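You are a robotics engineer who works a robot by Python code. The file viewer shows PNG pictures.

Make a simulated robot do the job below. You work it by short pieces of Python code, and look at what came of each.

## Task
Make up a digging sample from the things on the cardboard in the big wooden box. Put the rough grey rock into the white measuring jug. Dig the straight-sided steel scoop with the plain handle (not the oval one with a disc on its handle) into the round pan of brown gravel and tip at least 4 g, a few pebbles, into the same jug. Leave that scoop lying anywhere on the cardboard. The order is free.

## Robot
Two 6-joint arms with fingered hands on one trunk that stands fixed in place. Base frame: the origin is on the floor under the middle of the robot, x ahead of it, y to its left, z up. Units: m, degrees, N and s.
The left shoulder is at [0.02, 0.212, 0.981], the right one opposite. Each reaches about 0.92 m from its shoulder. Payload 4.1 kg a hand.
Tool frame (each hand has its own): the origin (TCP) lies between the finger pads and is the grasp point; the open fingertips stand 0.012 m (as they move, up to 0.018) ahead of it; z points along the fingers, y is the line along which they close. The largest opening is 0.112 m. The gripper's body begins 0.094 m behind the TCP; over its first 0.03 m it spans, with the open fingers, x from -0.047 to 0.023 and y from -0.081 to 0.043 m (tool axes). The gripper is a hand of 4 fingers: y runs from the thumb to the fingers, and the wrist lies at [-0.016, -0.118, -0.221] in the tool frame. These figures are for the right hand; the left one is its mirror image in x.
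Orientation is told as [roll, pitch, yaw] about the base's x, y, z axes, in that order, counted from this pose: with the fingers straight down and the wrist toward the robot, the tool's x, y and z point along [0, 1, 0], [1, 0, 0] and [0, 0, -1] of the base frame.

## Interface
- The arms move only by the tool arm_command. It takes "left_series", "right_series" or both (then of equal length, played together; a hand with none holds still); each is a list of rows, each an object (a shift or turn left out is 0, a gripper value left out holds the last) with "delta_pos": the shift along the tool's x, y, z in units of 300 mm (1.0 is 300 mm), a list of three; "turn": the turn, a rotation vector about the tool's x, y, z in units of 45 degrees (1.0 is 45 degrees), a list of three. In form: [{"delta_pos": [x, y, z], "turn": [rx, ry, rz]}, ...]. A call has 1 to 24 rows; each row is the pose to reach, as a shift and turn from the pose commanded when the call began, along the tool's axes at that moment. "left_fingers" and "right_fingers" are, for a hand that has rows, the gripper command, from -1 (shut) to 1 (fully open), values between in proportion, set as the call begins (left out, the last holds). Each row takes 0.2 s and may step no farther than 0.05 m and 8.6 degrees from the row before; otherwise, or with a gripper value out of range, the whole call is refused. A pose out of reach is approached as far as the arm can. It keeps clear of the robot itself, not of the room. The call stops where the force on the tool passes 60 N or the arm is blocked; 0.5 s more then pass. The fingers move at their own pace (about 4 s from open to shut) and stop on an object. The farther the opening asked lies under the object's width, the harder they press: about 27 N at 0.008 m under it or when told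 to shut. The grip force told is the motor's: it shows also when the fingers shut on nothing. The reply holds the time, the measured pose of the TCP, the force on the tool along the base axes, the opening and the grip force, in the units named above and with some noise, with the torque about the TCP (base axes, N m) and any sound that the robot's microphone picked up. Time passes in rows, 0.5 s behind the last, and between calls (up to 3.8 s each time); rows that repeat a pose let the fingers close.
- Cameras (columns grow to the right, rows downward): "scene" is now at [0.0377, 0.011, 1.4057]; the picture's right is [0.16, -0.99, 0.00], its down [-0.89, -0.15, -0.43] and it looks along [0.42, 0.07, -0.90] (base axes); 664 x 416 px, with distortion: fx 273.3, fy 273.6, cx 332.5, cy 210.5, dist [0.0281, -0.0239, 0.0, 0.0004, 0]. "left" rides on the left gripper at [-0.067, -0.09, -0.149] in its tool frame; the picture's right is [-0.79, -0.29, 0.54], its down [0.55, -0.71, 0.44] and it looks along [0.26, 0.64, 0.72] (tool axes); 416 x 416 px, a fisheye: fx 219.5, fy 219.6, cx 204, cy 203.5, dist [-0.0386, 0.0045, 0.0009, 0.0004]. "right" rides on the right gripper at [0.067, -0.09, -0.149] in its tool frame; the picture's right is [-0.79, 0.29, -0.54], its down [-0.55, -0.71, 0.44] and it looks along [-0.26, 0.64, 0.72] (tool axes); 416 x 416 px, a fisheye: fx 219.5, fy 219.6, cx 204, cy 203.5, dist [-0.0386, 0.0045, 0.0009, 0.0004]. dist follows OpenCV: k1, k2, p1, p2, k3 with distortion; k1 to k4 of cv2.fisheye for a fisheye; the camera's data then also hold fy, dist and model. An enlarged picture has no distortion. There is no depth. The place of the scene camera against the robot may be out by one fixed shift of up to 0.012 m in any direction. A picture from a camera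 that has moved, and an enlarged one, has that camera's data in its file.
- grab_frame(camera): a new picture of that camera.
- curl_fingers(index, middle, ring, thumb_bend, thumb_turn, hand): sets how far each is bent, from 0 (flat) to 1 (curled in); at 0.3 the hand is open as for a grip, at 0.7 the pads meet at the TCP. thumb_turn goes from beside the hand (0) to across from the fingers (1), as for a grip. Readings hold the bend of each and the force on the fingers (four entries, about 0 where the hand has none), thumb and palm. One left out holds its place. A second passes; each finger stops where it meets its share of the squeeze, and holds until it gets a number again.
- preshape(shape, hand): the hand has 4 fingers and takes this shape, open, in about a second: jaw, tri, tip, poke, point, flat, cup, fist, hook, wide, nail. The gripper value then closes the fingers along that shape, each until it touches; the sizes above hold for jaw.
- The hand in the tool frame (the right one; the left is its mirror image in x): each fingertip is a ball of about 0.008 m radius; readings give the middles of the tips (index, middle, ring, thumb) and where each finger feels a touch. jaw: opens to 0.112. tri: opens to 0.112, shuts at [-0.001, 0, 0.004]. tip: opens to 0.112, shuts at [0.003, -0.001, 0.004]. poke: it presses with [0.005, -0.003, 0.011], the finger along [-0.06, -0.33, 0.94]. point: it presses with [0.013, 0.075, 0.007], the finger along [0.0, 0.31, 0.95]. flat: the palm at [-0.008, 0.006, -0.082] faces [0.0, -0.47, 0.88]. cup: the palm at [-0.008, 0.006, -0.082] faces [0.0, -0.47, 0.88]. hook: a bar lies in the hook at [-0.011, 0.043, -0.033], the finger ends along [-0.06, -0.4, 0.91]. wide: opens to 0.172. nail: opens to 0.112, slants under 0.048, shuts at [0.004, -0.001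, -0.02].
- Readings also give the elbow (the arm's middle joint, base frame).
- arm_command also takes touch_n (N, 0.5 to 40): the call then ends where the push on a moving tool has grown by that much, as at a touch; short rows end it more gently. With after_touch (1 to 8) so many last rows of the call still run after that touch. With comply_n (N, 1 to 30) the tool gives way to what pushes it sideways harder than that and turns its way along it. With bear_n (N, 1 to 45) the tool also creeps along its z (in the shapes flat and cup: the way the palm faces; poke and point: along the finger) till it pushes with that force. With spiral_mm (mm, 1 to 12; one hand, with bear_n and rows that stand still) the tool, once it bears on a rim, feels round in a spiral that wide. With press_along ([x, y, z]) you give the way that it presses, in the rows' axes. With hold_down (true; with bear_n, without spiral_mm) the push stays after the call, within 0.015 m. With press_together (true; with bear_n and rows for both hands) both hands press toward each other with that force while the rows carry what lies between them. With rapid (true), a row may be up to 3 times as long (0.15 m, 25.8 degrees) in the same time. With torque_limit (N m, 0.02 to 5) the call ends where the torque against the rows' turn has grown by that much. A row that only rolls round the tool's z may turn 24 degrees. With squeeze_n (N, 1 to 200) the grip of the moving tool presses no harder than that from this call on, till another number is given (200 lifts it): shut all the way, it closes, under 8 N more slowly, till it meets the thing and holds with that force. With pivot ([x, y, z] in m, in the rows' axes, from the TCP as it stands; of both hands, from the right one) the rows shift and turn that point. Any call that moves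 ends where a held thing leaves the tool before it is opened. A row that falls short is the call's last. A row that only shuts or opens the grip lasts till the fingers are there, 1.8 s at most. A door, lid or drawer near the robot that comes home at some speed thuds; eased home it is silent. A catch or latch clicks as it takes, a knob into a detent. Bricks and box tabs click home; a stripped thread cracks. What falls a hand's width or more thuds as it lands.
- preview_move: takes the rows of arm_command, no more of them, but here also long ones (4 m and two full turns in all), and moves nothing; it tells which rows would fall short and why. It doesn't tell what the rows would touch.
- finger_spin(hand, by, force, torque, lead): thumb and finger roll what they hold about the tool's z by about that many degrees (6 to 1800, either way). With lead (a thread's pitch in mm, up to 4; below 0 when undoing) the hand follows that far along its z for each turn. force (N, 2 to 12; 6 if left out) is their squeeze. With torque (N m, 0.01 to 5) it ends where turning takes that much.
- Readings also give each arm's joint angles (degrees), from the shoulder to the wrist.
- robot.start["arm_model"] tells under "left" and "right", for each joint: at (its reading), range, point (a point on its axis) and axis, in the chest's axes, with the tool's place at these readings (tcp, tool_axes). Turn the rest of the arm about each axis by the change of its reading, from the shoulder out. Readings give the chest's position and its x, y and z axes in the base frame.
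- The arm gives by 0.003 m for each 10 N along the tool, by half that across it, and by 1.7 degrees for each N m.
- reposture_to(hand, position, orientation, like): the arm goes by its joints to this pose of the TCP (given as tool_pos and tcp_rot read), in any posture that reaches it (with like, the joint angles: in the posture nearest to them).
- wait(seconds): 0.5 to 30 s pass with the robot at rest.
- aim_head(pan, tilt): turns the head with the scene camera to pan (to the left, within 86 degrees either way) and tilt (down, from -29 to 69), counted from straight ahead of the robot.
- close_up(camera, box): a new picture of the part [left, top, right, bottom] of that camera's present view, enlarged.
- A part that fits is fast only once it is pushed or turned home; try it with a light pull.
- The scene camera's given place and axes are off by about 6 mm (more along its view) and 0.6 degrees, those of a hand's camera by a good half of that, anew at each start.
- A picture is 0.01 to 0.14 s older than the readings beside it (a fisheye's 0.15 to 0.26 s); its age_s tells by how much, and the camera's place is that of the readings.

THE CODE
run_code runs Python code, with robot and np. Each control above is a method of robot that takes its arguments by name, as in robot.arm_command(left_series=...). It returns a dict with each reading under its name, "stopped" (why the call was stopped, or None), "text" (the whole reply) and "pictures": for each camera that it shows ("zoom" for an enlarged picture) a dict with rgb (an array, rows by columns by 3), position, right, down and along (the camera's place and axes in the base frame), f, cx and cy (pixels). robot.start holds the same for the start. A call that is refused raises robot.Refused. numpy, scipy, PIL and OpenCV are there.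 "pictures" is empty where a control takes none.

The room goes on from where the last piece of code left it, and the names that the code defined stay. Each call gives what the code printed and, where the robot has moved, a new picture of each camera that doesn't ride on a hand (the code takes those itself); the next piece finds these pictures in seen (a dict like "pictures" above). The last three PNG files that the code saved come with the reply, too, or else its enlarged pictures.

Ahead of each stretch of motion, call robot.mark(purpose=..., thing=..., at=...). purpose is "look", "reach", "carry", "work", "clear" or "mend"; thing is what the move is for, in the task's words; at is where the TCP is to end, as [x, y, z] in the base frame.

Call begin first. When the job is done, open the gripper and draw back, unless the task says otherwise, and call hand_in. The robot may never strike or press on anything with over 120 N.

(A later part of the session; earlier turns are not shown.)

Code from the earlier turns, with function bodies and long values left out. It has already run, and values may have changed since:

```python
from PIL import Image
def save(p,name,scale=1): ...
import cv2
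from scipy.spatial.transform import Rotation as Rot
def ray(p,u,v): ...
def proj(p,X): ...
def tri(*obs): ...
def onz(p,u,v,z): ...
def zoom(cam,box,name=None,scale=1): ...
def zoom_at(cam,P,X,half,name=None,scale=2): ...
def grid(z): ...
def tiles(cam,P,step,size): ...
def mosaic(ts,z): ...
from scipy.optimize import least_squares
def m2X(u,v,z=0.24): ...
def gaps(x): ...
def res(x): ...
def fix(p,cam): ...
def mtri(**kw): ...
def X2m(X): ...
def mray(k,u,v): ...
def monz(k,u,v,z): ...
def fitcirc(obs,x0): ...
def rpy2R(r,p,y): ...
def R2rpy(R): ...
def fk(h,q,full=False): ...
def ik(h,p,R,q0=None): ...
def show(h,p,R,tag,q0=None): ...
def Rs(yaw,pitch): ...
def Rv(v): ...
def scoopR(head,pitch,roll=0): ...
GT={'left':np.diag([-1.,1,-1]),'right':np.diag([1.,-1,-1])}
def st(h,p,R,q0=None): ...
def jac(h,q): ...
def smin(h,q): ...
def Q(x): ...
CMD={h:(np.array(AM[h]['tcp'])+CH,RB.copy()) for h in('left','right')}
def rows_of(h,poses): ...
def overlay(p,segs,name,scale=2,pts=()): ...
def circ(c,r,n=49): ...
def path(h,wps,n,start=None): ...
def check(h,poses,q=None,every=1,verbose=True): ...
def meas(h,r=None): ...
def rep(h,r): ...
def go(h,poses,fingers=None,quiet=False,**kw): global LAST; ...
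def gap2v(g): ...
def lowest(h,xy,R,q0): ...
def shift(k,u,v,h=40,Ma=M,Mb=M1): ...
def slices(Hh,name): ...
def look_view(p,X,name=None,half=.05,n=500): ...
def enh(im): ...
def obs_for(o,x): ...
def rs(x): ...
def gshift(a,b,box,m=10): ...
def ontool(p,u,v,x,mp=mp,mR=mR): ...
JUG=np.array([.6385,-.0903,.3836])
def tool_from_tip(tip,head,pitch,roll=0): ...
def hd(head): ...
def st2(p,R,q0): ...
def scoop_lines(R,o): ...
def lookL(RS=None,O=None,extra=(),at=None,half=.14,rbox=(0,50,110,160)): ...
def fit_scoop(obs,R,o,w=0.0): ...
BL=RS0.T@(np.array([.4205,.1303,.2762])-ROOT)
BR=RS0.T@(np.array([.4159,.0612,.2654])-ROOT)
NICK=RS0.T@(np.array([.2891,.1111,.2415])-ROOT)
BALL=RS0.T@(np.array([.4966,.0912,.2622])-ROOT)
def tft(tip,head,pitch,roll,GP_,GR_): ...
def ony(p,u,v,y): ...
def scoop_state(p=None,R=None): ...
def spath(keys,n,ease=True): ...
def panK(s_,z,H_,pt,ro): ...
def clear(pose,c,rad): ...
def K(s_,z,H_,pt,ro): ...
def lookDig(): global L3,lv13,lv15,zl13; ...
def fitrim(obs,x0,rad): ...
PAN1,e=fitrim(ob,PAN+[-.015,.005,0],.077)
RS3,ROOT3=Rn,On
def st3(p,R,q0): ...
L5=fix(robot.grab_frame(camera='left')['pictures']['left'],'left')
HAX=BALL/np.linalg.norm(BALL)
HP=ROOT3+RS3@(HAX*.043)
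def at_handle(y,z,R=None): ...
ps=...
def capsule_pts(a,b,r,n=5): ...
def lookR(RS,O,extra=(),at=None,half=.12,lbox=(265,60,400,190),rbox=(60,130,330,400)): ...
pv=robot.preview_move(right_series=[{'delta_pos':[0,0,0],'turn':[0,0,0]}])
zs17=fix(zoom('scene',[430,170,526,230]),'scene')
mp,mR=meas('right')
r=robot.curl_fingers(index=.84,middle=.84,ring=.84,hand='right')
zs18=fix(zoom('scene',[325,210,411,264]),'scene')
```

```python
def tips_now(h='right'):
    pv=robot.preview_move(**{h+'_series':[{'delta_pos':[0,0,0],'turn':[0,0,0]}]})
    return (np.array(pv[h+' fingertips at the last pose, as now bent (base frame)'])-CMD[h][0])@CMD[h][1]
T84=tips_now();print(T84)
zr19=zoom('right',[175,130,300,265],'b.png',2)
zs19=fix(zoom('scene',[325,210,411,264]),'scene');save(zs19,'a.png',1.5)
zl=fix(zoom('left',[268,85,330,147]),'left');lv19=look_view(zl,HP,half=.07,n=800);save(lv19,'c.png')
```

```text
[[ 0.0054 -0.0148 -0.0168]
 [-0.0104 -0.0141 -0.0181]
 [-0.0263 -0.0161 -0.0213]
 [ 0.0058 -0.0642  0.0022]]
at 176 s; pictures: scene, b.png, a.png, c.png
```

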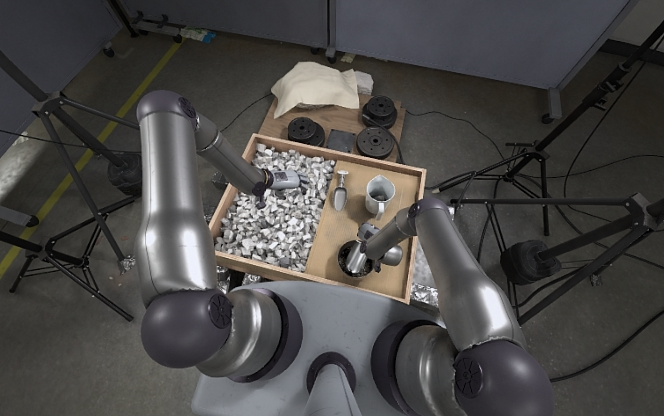

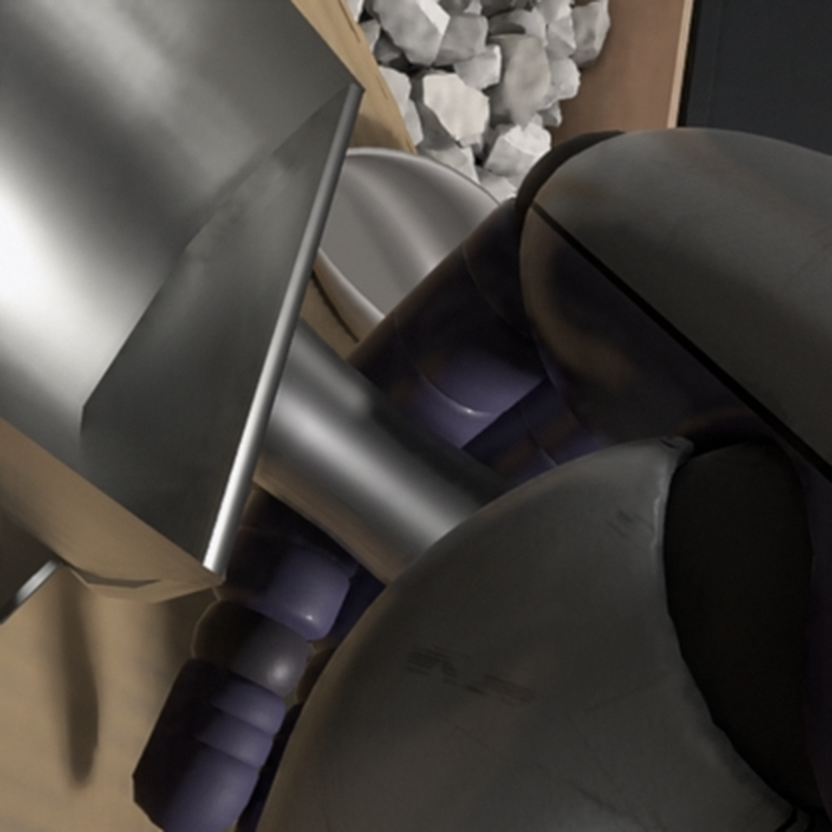

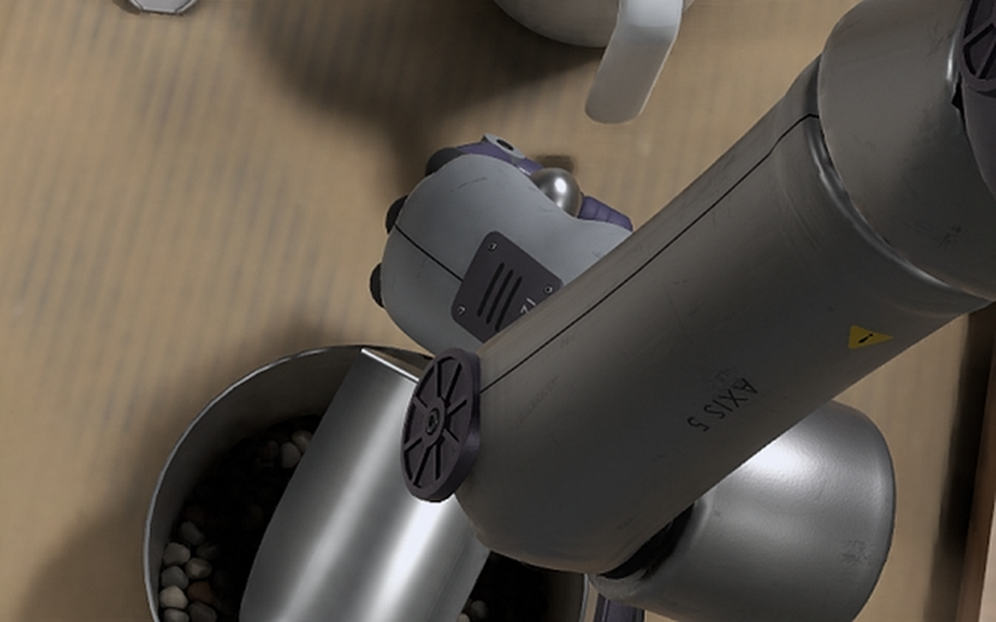

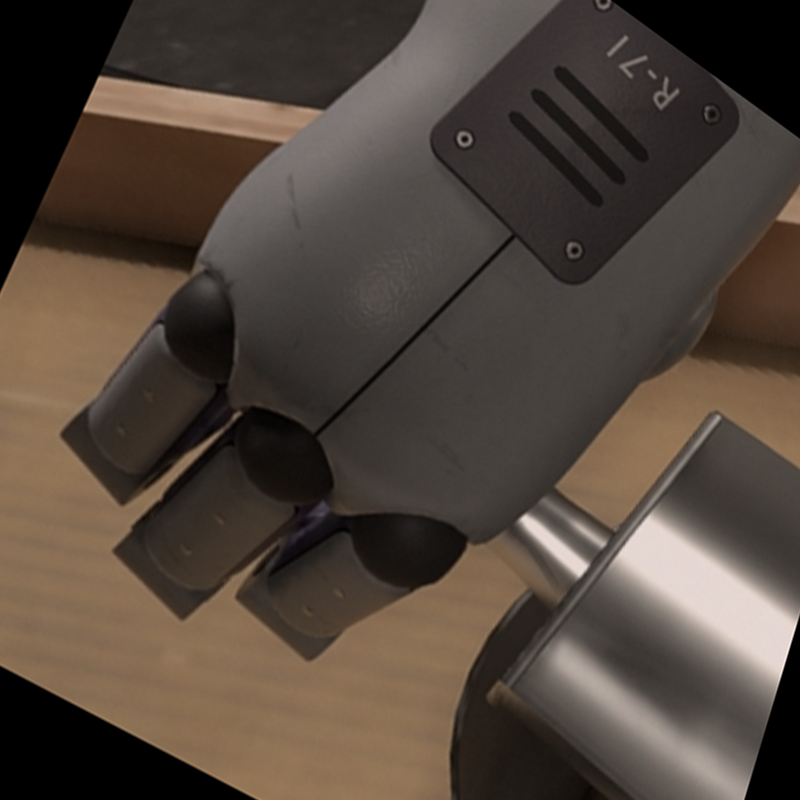

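```python
FG={'index':((.034,-.086),(.049,.028,.018),(.0081,.004),(-.0148,-.0175)),'middle':((.038,-.086),(.053,.033,.019),(.0084,.0037),(-.0145,-.0188)),'ring':((.034,-.089),(.050,.030,.018),(.008,0),(-.0163,-.022))}
def chain(m,L,a,b,k=.67):
    an=np.radians([a,a+b,a+b+k*b]);return np.vstack([m,np.array(m)+np.cumsum(np.stack([np.cos(an),np.sin(an)],1)*np.array(L)[:,None],0)])
im=np.full((700,900,3),255,np.uint8);T_=lambda p:(int(450+p[0]*6000),int(640+p[1]*6000))
for (n_,(m,L,t7,t8)),col in zip(FG.items(),((255,0,0),(0,160,0),(0,0,255))):
    s7=least_squares(lambda x:(chain(m,L,*x)[-1]-t7)*1000,[90,30]).x;s8=least_squares(lambda x:(chain(m,L,*x)[-1]-t8)*1000,[100,50]).x
    s1=s7+(s8-s7)*.3/.14;print(n_,s7,s8,s1,chain(m,L,*s1).tolist())
    for s_ in(s7,s8,s1): cv2.polylines(im,[np.array([T_(p) for p in chain(m,L,*s_)])],False,col,2)
cv2.line(im,T_((.006-.04,-.082-.0214)),T_((.006+.02,-.082+.0107)),(0,0,0),2)
Z=fix(zr19,'right')
for nm,P in(('fixed',Z),('raw',zr19)):
    Rn,On,e=fit_scoop([(P,BL,(357/2,88/2)),(P,BR,(213/2,578/2))],RS3,ROOT3,np.array([100,100,100,300,300,300]))
    print(nm,e,'root',mR.T@(On-mp),'ball',mR.T@(On+Rn@BALL-mp))
    print(' index tip px',proj(P,mp+mR@[.005,-.0148,-.0175])*2)
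h_=mR.T@(On+Rn@BALL*.6-mp);cv2.circle(im,T_(h_[1:]),60,(0,0,0),1)
Image.fromarray(im).save('sl.png')
```

```text
index [97.2623 14.4177] [100.5546  41.5638] [104.3172  72.5879] [[0.034, -0.086], [0.021882754163977603, -0.038521875001750555], [-0.006076408489869428, -0.03701017936580879], [-0.01868402519440293, -0.049857280246224094]]
middle [84.4087 39.2852] [95.4852 54.4178] [108.144   71.7122] [[0.038, -0.086], [0.021495445365967744, -0.03563533305647455], [-0.011504450771401942, -0.03555253859522691], [-0.0242417102177852, -0.049650844230852795]]
ring [88.9798 28.4689] [98.5919 47.3216] [109.5772  68.8676] [[0.034, -0.089], [0.017246206932326955, -0.04189044239386671], [-0.01274274186205658, -0.041076224850551644], [-0.025562282784340543, -0.05371186375572327]]
fixed [0.2 0.2] root [ 0.0449 -0.0049 -0.065 ] ball [-0.0336 -0.0033 -0.0614]
 index tip px [[222.164  757.9179]]
raw [0.4 0.4] root [ 0.0426 -0.0068 -0.0651] ball [-0.0359 -0.0053 -0.0615]
 index tip px [[211.9424 736.6601]]
at 176 s; pictures: sl.png
```

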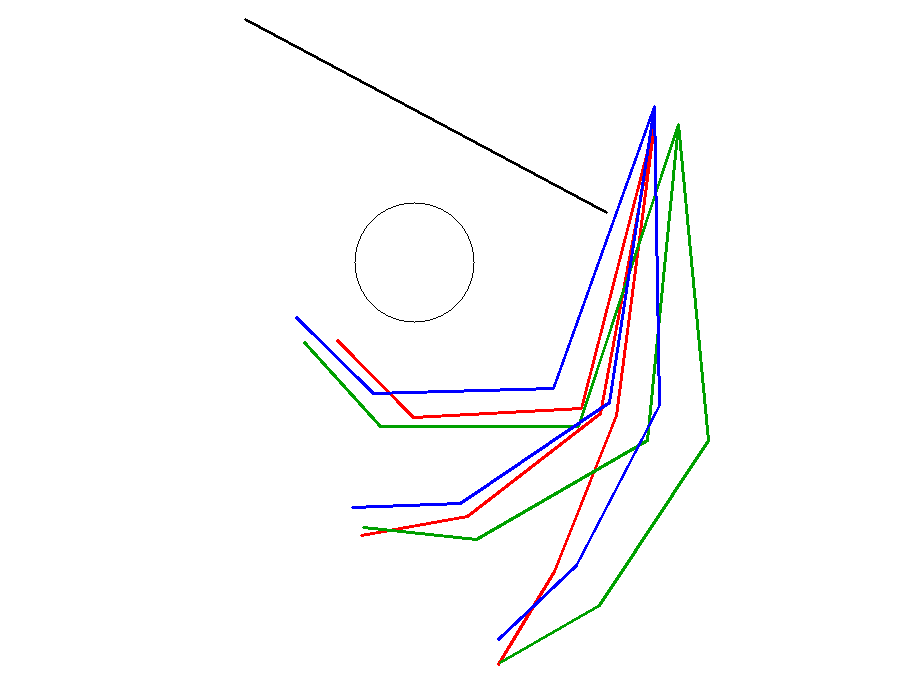

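```python
def gam(p,g=.6):
    q=dict(p);q['rgb']=(255*(p['rgb']/255.)**g).astype(np.uint8);return q
za=fix(zoom('right',[10,95,135,235]),'right');va=look_view(za,[.345,-.05,.26],half=.06,n=800);save(gam(va),'a.png')
zb=fix(zoom('right',[8,22,125,110]),'right');vb=look_view(zb,[.30,-.02,.262],half=.05,n=800);save(gam(vb),'b.png')
zc=fix(zoom('left',[345,112,392,160]),'left');vc=look_view(zc,[.305,-.03,.265],half=.05,n=800);save(gam(vc),'c.png')
```

```text
at 181 s; pictures: a.png, b.png, c.png
```

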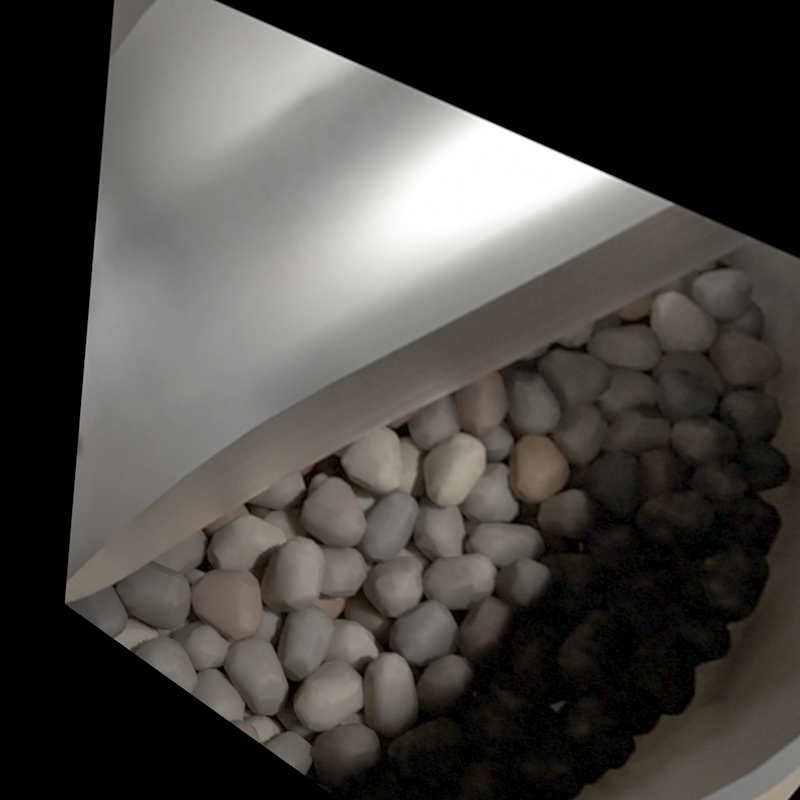

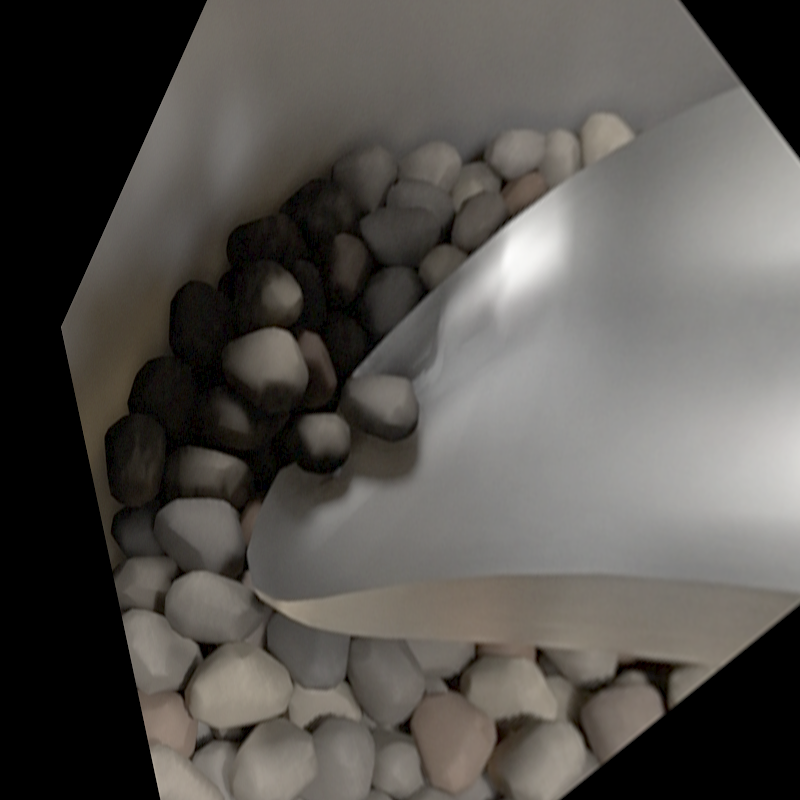

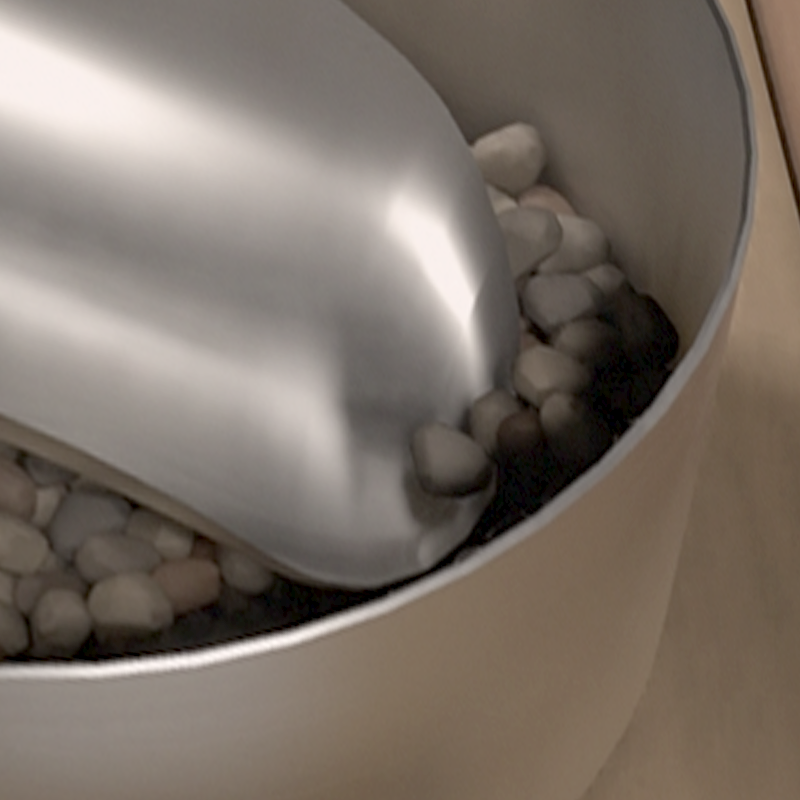

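```python
GRr=Rv([0,3,0])@GT['right'];GPr=np.array([-.024,0,.007]);TIPS=np.array([.131,0,-.0135])
q0=Q([10,105,85,-30,-50,-80])
for roll in(-12,0,12):
  print('right pinch roll',roll,'cols 100..200')
  for s_,z,pt in((-.025,.245,68),(-.025,.245,60),(0,.245,45),(.02,.25,38),(.04,.29,20),(.03,.35,-5)):
    print(pt,*[st3(*tft([*(PAN1+hd(H_)*s_)[:2],z],H_,pt,roll,GPr,GRr),q0) for H_ in(100,120,140,161,180,200)])
for roll in(-15,-5):
  print('right pinch pour roll',roll,'cols 60..135')
  for pt,z in((-8,.425),(12,.395),(35,.38),(55,.375),(75,.375)):
    print(pt,*[st3(*tft([*(JUG-hd(H_)*.008)[:2],z],H_,pt,roll,GPr,GRr),Q([0,100,50,30,-25,-70])) for H_ in(60,75,90,105,120,135)])
for H_,ro in((161,-8),(180,0),(195,0)):
    pp=[tft([*(PAN1+hd(H_)*s_)[:2],z],H_,pt,ro,GPr,GRr) for s_,z,pt in((0,.29,45),(-.035,.28,66),(-.025,.245,66))]
    print(H_,robot.preview_move(right_series=rows_of('right',pp))['text'].split('\n')[0])
```

```text
right pinch roll -12 cols 100..200
68                        x69                        x68                        x46                        x12   115 94 -66 -72 -119 0.08   112 86 -90 -57 -104 0.07
60                        x55                        x48                        x25   116 96 -40 -87 -111 0.08   112 94 -60 -68 -109 0.09    110 86 -85 -53 -96 0.06
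45                        x38                        x24    117 95 -13 -92 -86 0.07    111 96 -36 -74 -95 0.09    108 92 -55 -57 -93 0.08    108 84 -83 -44 -79 0.06
38                        x32                        x16    115 96 -14 -87 -81 0.08    110 96 -36 -69 -89 0.10    107 92 -55 -52 -86 0.08    107 83 -85 -40 -71 0.05
20                         x1    112 101 -2 -85 -56 0.09   106 100 -21 -70 -67 0.10    103 95 -40 -52 -69 0.09    103 89 -63 -38 -60 0.06   105 77 -104 -32 -33 0.03
-5   107 106 -12 -81 -33 0.09   101 101 -27 -61 -39 0.10     99 92 -45 -42 -35 0.08    102 80 -81 -30 -13 0.04    109 55 -132 -36 26 0.03                        x13
right pinch roll 0 cols 100..200
68                        x58                        x58                        x54                        x30                         x3   113 94 -67 -65 -121 0.08
60                        x41                        x39                        x31                         x9   114 96 -37 -80 -113 0.08   110 94 -59 -62 -113 0.08
45                        x19                        x13                         x1    113 95 -12 -79 -92 0.09   110 95 -31 -65 -100 0.10    107 92 -51 -50 -99 0.08
38                        x11                         x4      115 92 9 -80 -75 0.09    111 96 -12 -72 -88 0.10    108 95 -30 -58 -94 0.10    106 92 -50 -44 -93 0.08
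20     112 93 34 -72 -41 0.10     109 97 15 -70 -54 0.10     105 98 -1 -62 -66 0.11    103 95 -17 -49 -74 0.11    102 92 -34 -36 -74 0.08    102 87 -60 -26 -65 0.05
-5     102 105 0 -64 -30 0.11     98 99 -13 -47 -39 0.11     97 90 -30 -31 -38 0.07    100 82 -64 -19 -20 0.03    106 63 -135 -22 32 0.02    117 32 -163 -47 50 0.02
right pinch roll 12 cols 100..200
68                        x52                        x51                        x51                        x44                        x23   117 97 -47 -80 -127 0.08
60                        x32                        x31                        x29                        x20                         x4   114 97 -37 -74 -119 0.09
45                         x6                         x3     117 81 32 -73 -80 0.09     115 89 10 -74 -89 0.09     112 93 -8 -69 -99 0.10   109 94 -27 -58 -107 0.10
38     116 70 68 -64 -72 0.08     116 78 49 -65 -73 0.09     114 84 29 -67 -78 0.09      112 90 9 -66 -87 0.10     110 93 -7 -61 -96 0.10   108 94 -24 -50 -103 0.10
20     107 87 48 -55 -53 0.08     106 89 33 -53 -63 0.08     104 90 19 -48 -72 0.08      103 89 5 -41 -81 0.09     103 88 -7 -33 -86 0.09    103 87 -24 -25 -87 0.07
-5      98 99 10 -44 -34 0.09       97 91 2 -29 -45 0.07      98 82 -9 -14 -49 0.04     100 77 -48 -6 -27 0.02                         x1                        x30
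right pinch pour roll -15 cols 60..135
-8      97 80 32 -61 -14 0.09      95 78 13 -52 -18 0.09      94 70 -5 -39 -16 0.09       98 56 -37 -26 0 0.05                        x26                        x68
12      98 70 55 -61 -44 0.08      95 72 37 -55 -46 0.08      94 70 20 -46 -47 0.08       94 64 0 -34 -43 0.07     98 52 -32 -24 -24 0.05                        x10
35     104 48 76 -70 -82 0.07     100 59 59 -64 -78 0.08      97 65 41 -58 -74 0.08      95 68 22 -52 -72 0.08       95 67 2 -44 -68 0.08     95 62 -22 -36 -57 0.08
55                        x11    112 32 71 -73 -109 0.05     105 51 53 -68 -98 0.07     102 63 34 -66 -90 0.08      99 71 14 -64 -86 0.10      96 74 -6 -60 -83 0.11
75                        x62                        x34                         x9    113 47 40 -76 -110 0.07    108 65 20 -80 -102 0.09    104 76 -1 -81 -100 0.11
right pinch pour roll -5 cols 60..135
-8      93 78 36 -46 -21 0.07      91 73 21 -34 -26 0.06       93 62 2 -20 -23 0.05     103 24 33 16 -66 -0.03                        x34                        x72
12      94 66 67 -50 -58 0.07      92 65 53 -42 -62 0.06      92 60 42 -30 -68 0.04      94 50 33 -14 -74 0.02     100 41 -16 -5 -36 0.02                        x14
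35     103 39 89 -67 -96 0.06      99 49 75 -58 -94 0.06      97 55 60 -50 -93 0.06      95 57 44 -41 -91 0.06      95 57 26 -32 -86 0.05       96 55 2 -24 -75 0.05
55                        x25                         x3    108 36 69 -65 -114 0.05    103 51 51 -60 -105 0.07      99 62 31 -57 -97 0.08      97 68 11 -54 -91 0.09
75                        x80                        x52                        x26                         x1    111 52 35 -74 -110 0.08    106 68 14 -77 -103 0.10
161 right hand would fall short: row 3 (row 3: joint 2 at its end (1 is at the shoulder); short by 0.025 m and 0.0 degrees; no clear posture reaches the last pose from here; it does with the tool turned by [3.0, 15.0, 1.0] degrees about the base axes)
180 every row is in reach
195 every row is in reach
at 185 s; pictures: scene
```

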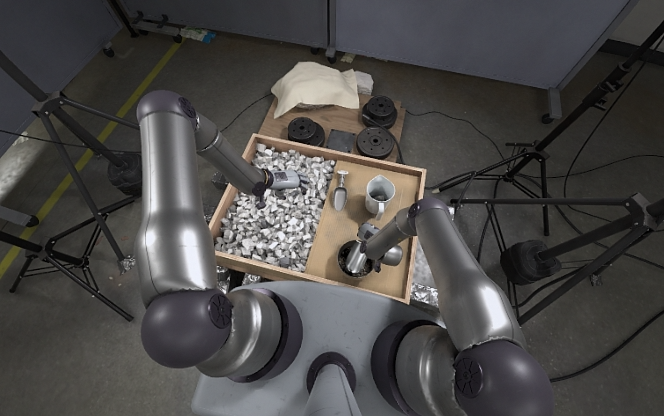

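```python
RF2=scoopR(161.2,31.5,2)@GT['right'];HP2=ROOT3+RS3@(HAX*.0225)
PP=HP2-RF2@[0,0.001,.0055]
robot.mark(purpose='mend',thing='straight-sided steel scoop',at=PP.tolist())
r=robot.preshape(shape='jaw',hand='right');LAST=r;print(r['right_fingertips'],r['right_finger forces'])
ps=path('right',[(PP,RF2)],11)
r=go('right',ps,fingers=gap2v(.034))
mp,mR=meas('right');print('root',mR.T@(ROOT3-mp),'ball',mR.T@(ROOT3+RS3@BALL-mp))
def lookGrip(RS,O):
    global zr20,zs20,lv20,mp,mR
    mp,mR=meas('right');tp=[mp+mR@np.array(t) for t in LAST['right_fingertips']];ln=scoop_lines(RS,O)
    zr20=fix(zoom('right',[145,190,255,300]),'right');overlay(gam(zr20,.7),ln,'b.png',2,pts=tp)
    zs20=fix(zoom('scene',[325,214,411,268]),'scene');overlay(zs20,ln,'a.png',1.5,pts=tp)
    zl=fix(zoom_at('left',L5,mp,30),'left');lv20=look_view(zl,mp,half=.06,n=800);overlay(gam(lv20,.7),ln,'c.png',1,pts=tp)
lookGrip(RS3,ROOT3)
```

```text
[[0.012, 0.0596, 0.0047], [-0.0112, 0.0575, 0.0062], [-0.0337, 0.0594, 0.0016], [-0.0006, -0.0643, 0.0024]] [0.1, 0.1, 0.0, 0.1, 0.0, 0.1]
stopped None t 188.8
  right_tool_pos [0.4199, -0.0632, 0.3439]
  right_tcp_rot [-31.6, 1.6, 70.2]
  right_force [0.2, -0.2, 1.4]
  right_wrist_torque [-0.01, -0.02, 0.0]
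  right_finger_gap 0.035
  right_gripper_force 0.0
  right_shape jaw
  right_bend [0.58, 0.58, 0.58, 0.57, 1.0]
  right_finger forces [0.0, 0.1, 0.1, 0.0, 0.0, 0.0]
  right_fingertips [[0.0075, 0.0235, 0.0041], [-0.0113, 0.0248, 0.0044], [-0.0317, 0.025, -0.0002], [0.0002, -0.0247, 0.0031]]
  right_joint angles [3.4, 109.6, 0.0, 94.6, -11.7, -61.0, -82.4]
  right joints allow a turn about the tool's z of [30.0, -50.0]
err mm [ 2.   0.4 -2.6] deg 0.1
root [ 0.0226 -0.0006  0.0028] ball [-0.0559  0.001   0.0014]
at 190 s; pictures: scene, b.png, a.png, c.png
```

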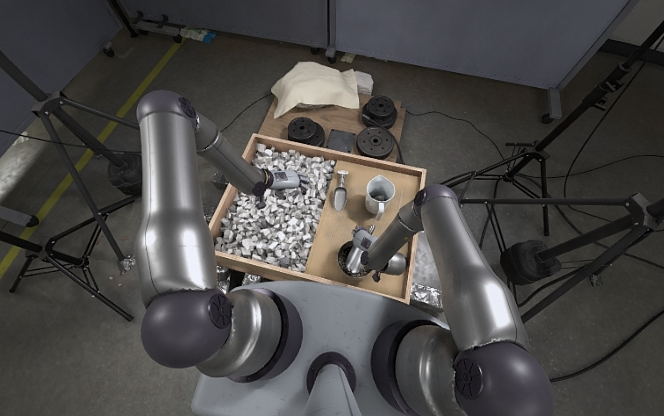

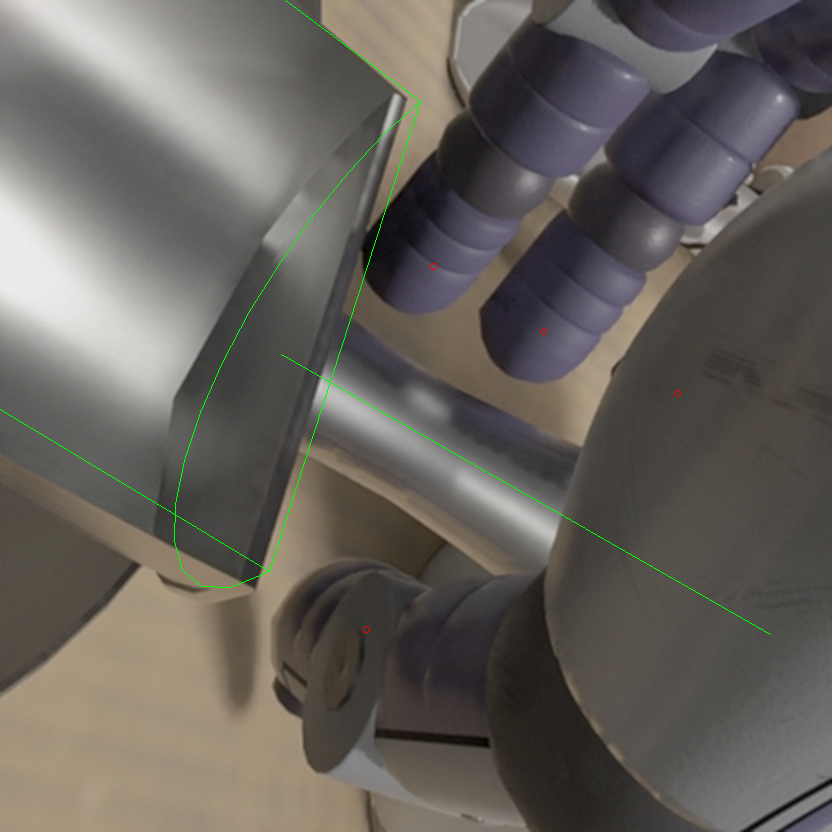

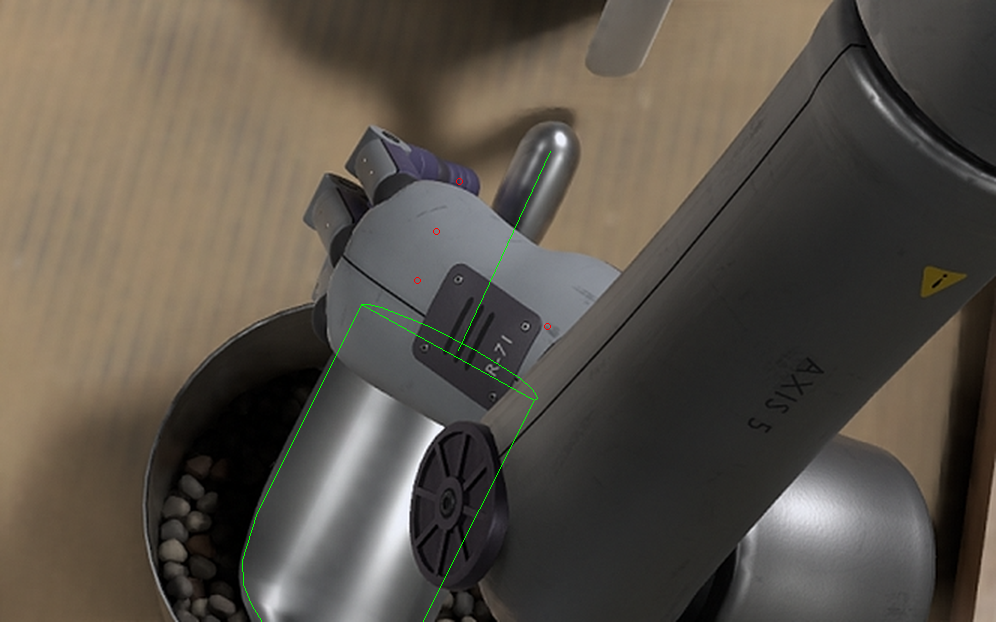

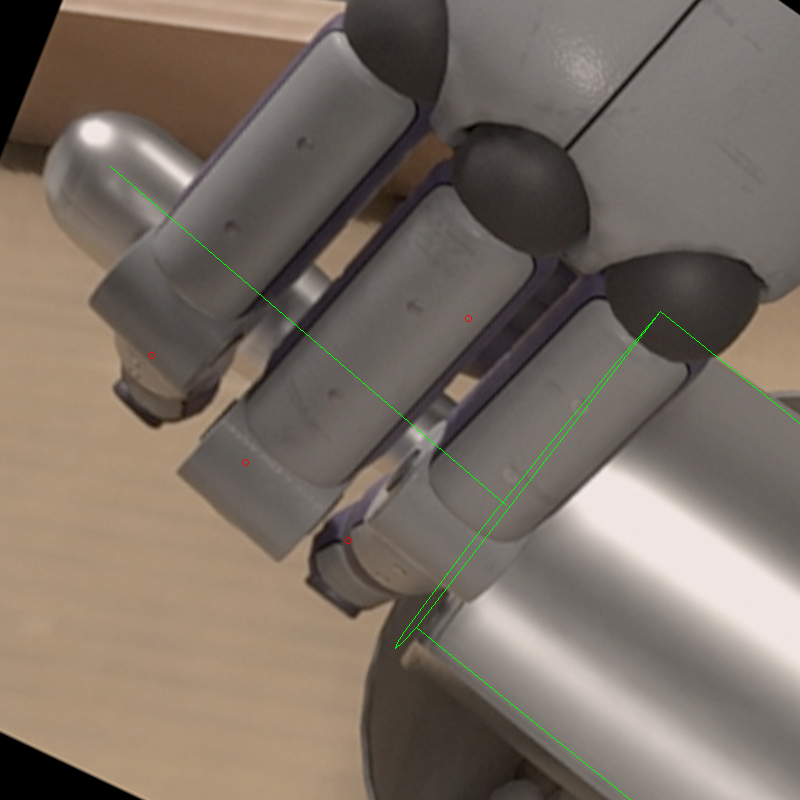

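```python
PP2=PP-RF2[:,2]*.0015
robot.mark(purpose='mend',thing='straight-sided steel scoop',at=PP2.tolist())
r=go('right',[(PP2,RF2)]*3,fingers=-1,squeeze_n=14)
def gripinfo(r,h='right'):
    for n_,c,t,f in zip(('idx','mid','ring','thumb'),r[h+'_fingertips'],r.get(h+'_touch') or [None]*4,np.array(r[h+'_finger forces'])[[0,1,2,4]]):
        if t is None: print('  ',n_,'no touch');continue
        d=np.array(t)-c;print('  ',n_,f,'N  out-angle %.0f  x-angle %.0f'%(np.degrees(np.arctan2(d[2],abs(d[1]))),np.degrees(np.arctan2(d[0],abs(d[1])))))
gripinfo(r);lookGrip(RS3,ROOT3)
```

```text
stopped None t 190.8
  right_tool_pos [0.4178, -0.0637, 0.3457]
  right_tcp_rot [-31.7, 1.5, 70.1]
  right_force [-0.4, 1.1, 0.3]
  right_mean force [0.23, 0.35, -0.17]
  right_wrist_torque [0.02, -0.01, 0.03]
  right_finger_gap 0.0146
  right_gripper_force 0.0
  right_shape jaw
  right_bend [0.66, 0.66, 0.66, 0.63, 1.0]
  right_finger forces [1.5, 0.1, 0.2, 0.0, 1.0, 0.0]
  right_fingertips [[0.0073, 0.0119, 0.0057], [-0.0109, 0.0139, 0.0037], [-0.0299, 0.0141, 0.0012], [0.0001, -0.0181, 0.0028]]
  right_touch [[0.0076, 0.0049, 0.006], None, None, [0.0009, -0.0098, 0.0043]]
  right_joint angles [3.1, 109.5, 0.0, 94.9, -11.5, -61.3, -82.4]
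  right joints allow a turn about the tool's z of [30.0, -50.0]
err mm [ 0.6 -0.4 -2.1] deg 0.3
   idx 1.5 N  out-angle 2  x-angle 2
   mid no touch
   ring no touch
   thumb 1.0 N  out-angle 10  x-angle 6
at 192 s; pictures: scene, b.png, a.png, c.png
```

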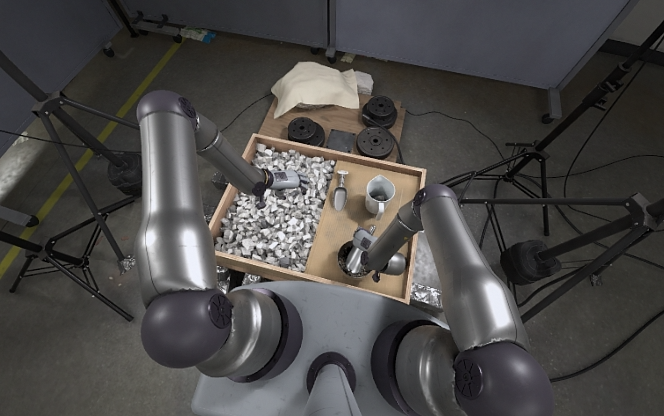

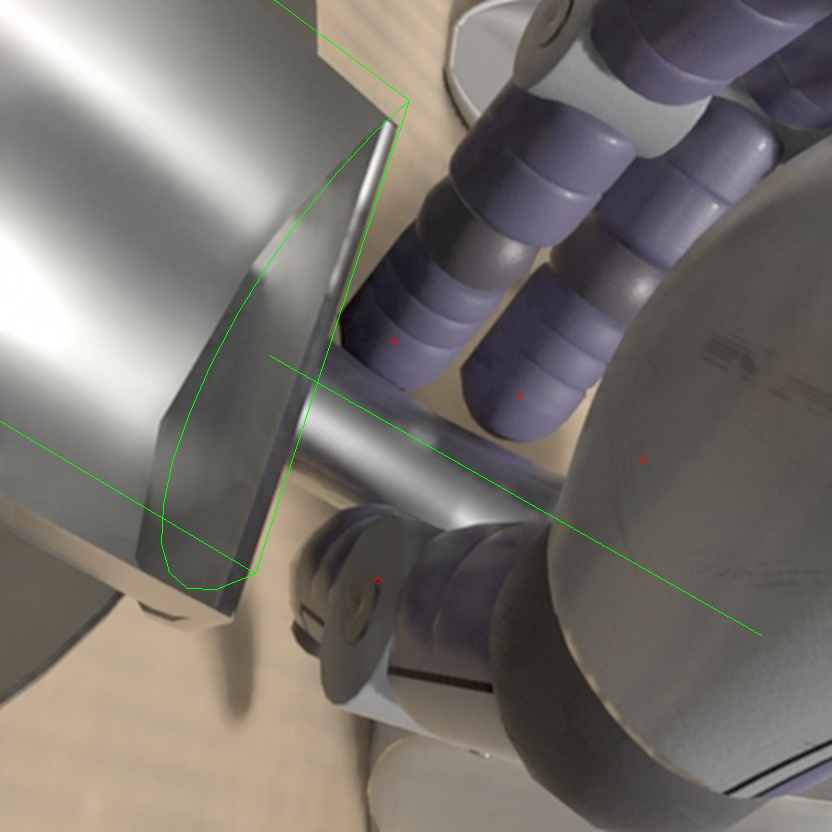

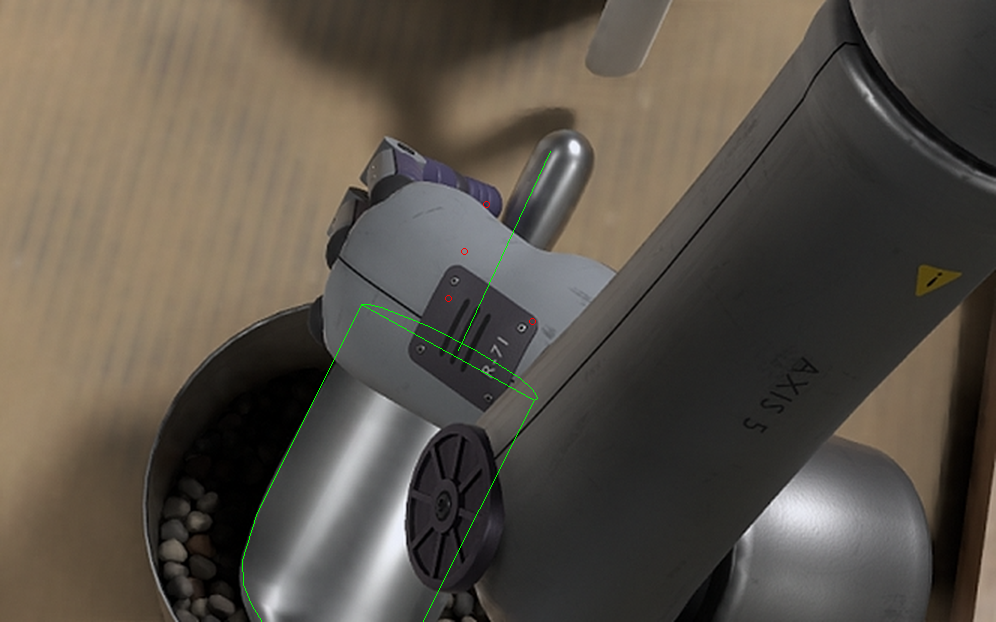

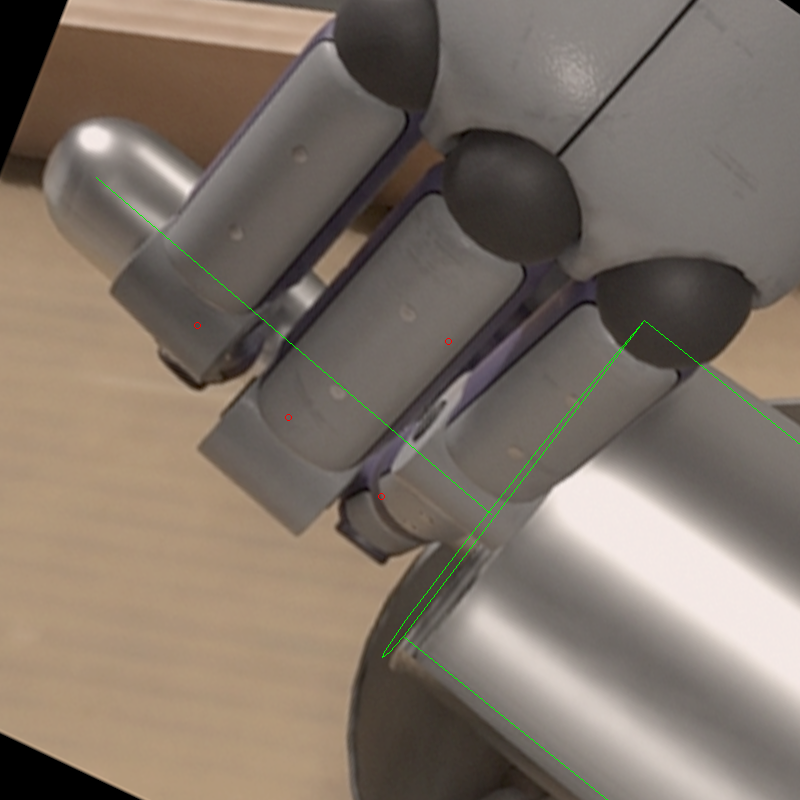

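```python
print(tips_now())
lookGrip(RS3,ROOT3)
zr21=fix(zoom('right',[25,95,245,315]),'right');overlay(gam(zr21,.8),scoop_lines(RS3,ROOT3),'c.png',2)
```

```text
[[ 0.0071  0.0112  0.0056]
 [-0.0103  0.0128  0.0044]
 [-0.0287  0.0131  0.0004]
 [ 0.0008 -0.0151  0.0033]]
at 197 s; pictures: scene, b.png, a.png, c.png
```

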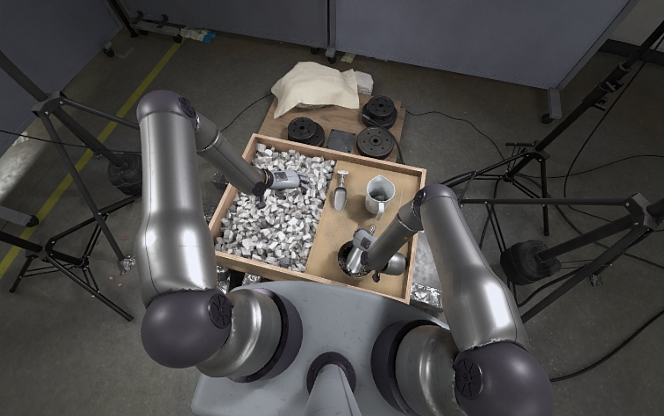

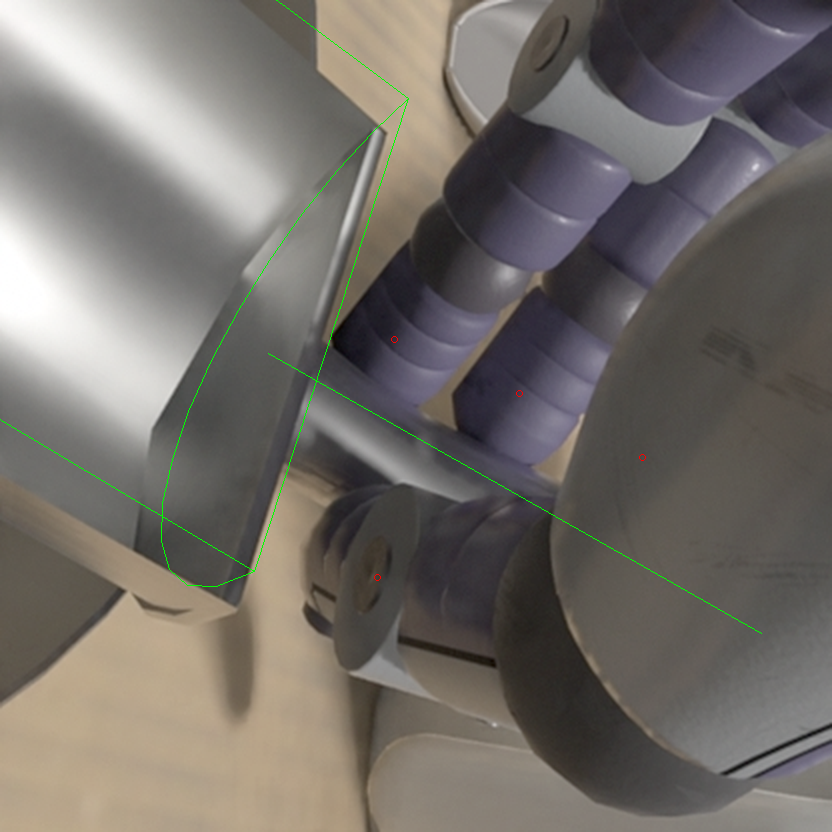

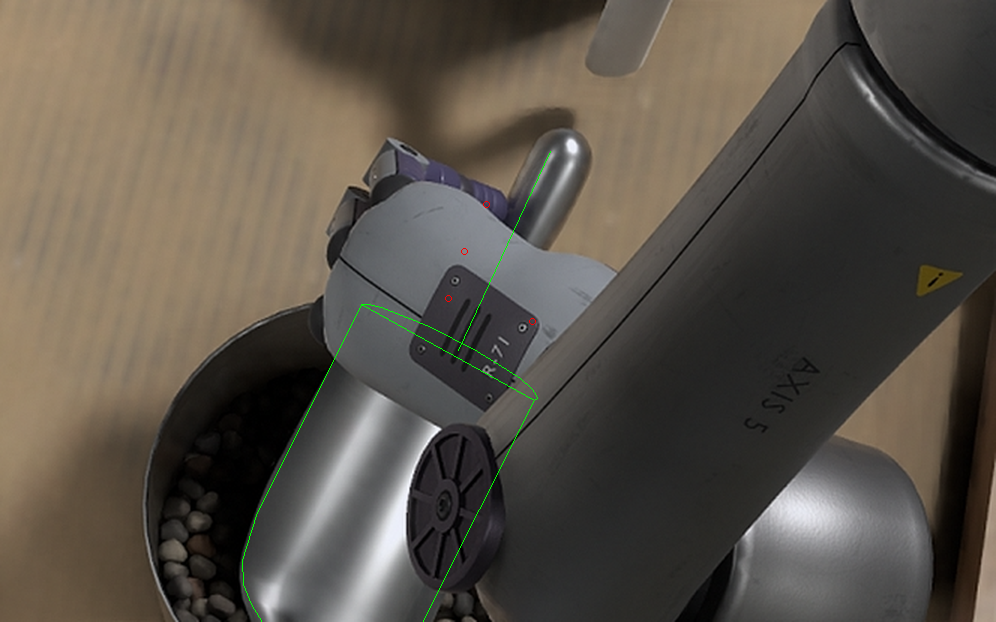

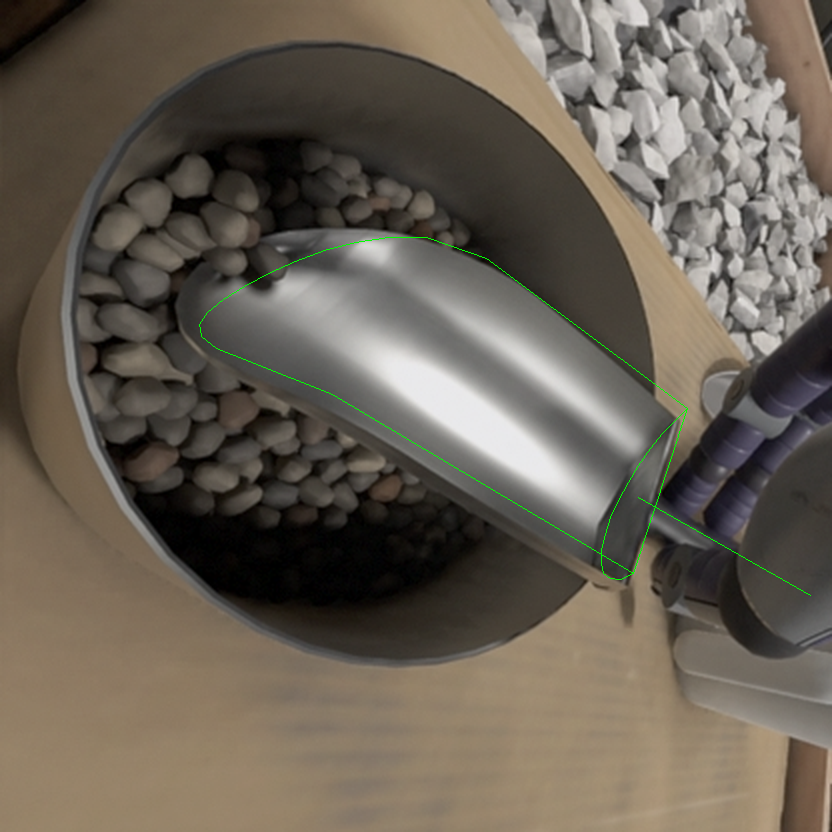

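```python
Rn,On,e=fit_scoop([(zr20,BL,(381/2,129/2)),(zr20,BR,(231/2,606/2)),(zs20,BALL,(563/1.5,157/1.5)),(lv20,BALL,(113,186)),(zs20,NICK,tuple(proj(zs20,ROOT3+RS3@NICK)[0])),(lv20,NICK,tuple(proj(lv20,ROOT3+RS3@NICK)[0]))],RS3,ROOT3,1)
print(e,On,Rot.from_matrix(Rn).as_euler('ZYX',degrees=True),'root tool',mR.T@(On-mp),'ball tool',mR.T@(On+Rn@BALL-mp))
GR=Rn.T@mR;GP=Rn.T@(mp-On);HAND='right'
def scoop_state(p=None,R=None):
    if p is None: p,R=CMD[HAND]
    RS=R@GR.T;tip=p+RS@(TIPS-GP);e=Rot.from_matrix(RS).as_euler('ZYX',degrees=True);return np.array([*tip,e[0]%360,e[1],e[2]])
PAN=PAN1.copy();print(scoop_state())
HD=194
ps=spath([[.303,-.027,.272,163,31,6],panK(.005,.285,178,46,2),panK(-.034,.276,HD,66,0)],15)
check('right',ps,every=2);print([clear(p,PAN,.0765) for p in ps])
pv=robot.preview_move(right_series=rows_of('right',ps+[tool_from_tip(k[:3],*k[3:]) for k in(panK(-.018,.243,HD,64,0),panK(.01,.243,HD,45,0))]));print(pv['text'])
assert 'fall short' not in pv['text']
robot.mark(purpose='carry',thing='straight-sided steel scoop',at=ps[-1][0].tolist())
r=go('right',ps,squeeze_n=24);gripinfo(r)
def lookDig(at=None):
    global zr21,lv21,mp,mR
    mp,mR=meas('right');RS=mR@GR.T;ln=scoop_lines(RS,mp-RS@GP)+[circ(PAN,.077)]
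    zr21=fix(zoom('right',[25,95,245,315]),'right');overlay(gam(zr21,.8),ln,'b.png',2)
    zl=fix(zoom('left',[295,55,398,180]),'left');lv21=look_view(zl,[.365,-.03,.335] if at is None else at,half=.12,n=900);overlay(gam(lv21,.8),ln,'c.png',1)
lookDig()
```

```text
[0.4 1.  0.6 1.7 0.6 0.5] [ 0.403  -0.0615  0.3262] [159.7053  26.8263  10.7542] root tool [ 0.0227 -0.0025  0.0089] ball tool [-0.0558 -0.0023  0.0093]
[  0.2971  -0.0254   0.2578 159.8588  26.6431  10.9852]
0 [ 0.417 -0.063  0.353] [-32.   1.  71.] [  4. 109.  97. -13. -63. -83.] e0.0 dq2 s-0.104 step 0.005 1.6
2 [ 0.417 -0.059  0.37 ] [-35.  -2.  75.] [  7. 108. 101. -20. -67. -86.] e0.0 dq4 s-0.101 step 0.009 3.3
4 [ 0.421 -0.051  0.388] [-41.  -4.  82.] [  9. 106. 104. -27. -70. -92.] e0.0 dq4 s-0.098 step 0.011 4.5
6 [ 0.426 -0.041  0.406] [-48.  -4.  90.] [  12.  105.  105.  -36.  -70. -100.] e0.0 dq5 s-0.096 step 0.010 5.5
8 [ 0.425 -0.031  0.417] [-55.  -4.  98.] [  17.  105.  105.  -46.  -69. -107.] e0.0 dq5 s-0.093 step 0.007 5.2
10 [ 0.421 -0.023  0.424] [-62.  -4. 105.] [  22.  106.  103.  -57.  -67. -113.] e0.0 dq5 s-0.089 step 0.005 4.7
12 [ 0.417 -0.018  0.426] [-68.  -3. 111.] [  26.  108.  101.  -67.  -66. -116.] e0.0 dq4 s-0.084 step 0.003 3.4
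14 [ 0.414 -0.016  0.426] [-71.  -3. 113.] [  29.  109.   98.  -72.  -64. -117.] e0.0 dq2 s-0.081 step 0.001 1.5
[2.8, 8.0, 15.4, 21.3, 26.4, 29.9, 31.5, 31.6, 30.6, 28.8, 26.3, 23.6, 20.9, 18.6, 17.2]
every row is in reach
right fingertips at the last pose, as now bent (base frame): [[0.416, -0.003, 0.36], [0.426, 0.001, 0.375], [0.434, 0.002, 0.391], [0.429, -0.027, 0.364]]
stopped None t 204.5
  right_tool_pos [0.4132, -0.0145, 0.4256]
  right_tcp_rot [-71.4, -2.9, 113.3]
  right_force [0.6, -0.5, -1.1]
  right_wrist_torque [-0.01, -0.03, 0.01]
  right_finger_gap 0.0057
  right_gripper_force 23.2
  right_shape jaw
  right_bend [0.69, 0.68, 0.68, 0.65, 1.0]
  right_finger forces [14.8, 3.8, 1.9, 0.0, 20.7, 0.1]
  right_fingertips [[0.0066, 0.0087, 0.0053], [-0.0111, 0.0109, 0.0038], [-0.0289, 0.0115, -0.0005], [-0.0006, -0.0146, 0.0033]]
  right_touch [[0.0065, 0.004, 0.006], [-0.0122, 0.0051, 0.0061], [-0.03, 0.0072, 0.0044], [0.0001, -0.0098, 0.0047]]
  right_joint angles [28.5, 108.8, 0.0, 98.1, -72.5, -64.5, -116.9]
  right joints allow a turn about the tool's z of [30.0, -50.0]
err mm [-0.7  1.3 -0. ] deg 0.2
   idx 14.8 N  out-angle 8  x-angle -1
   mid 3.8 N  out-angle 22  x-angle -11
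   ring 1.9 N  out-angle 49  x-angle -14
   thumb 20.7 N  out-angle 16  x-angle 8
at 205 s; pictures: scene, b.png, c.png
```

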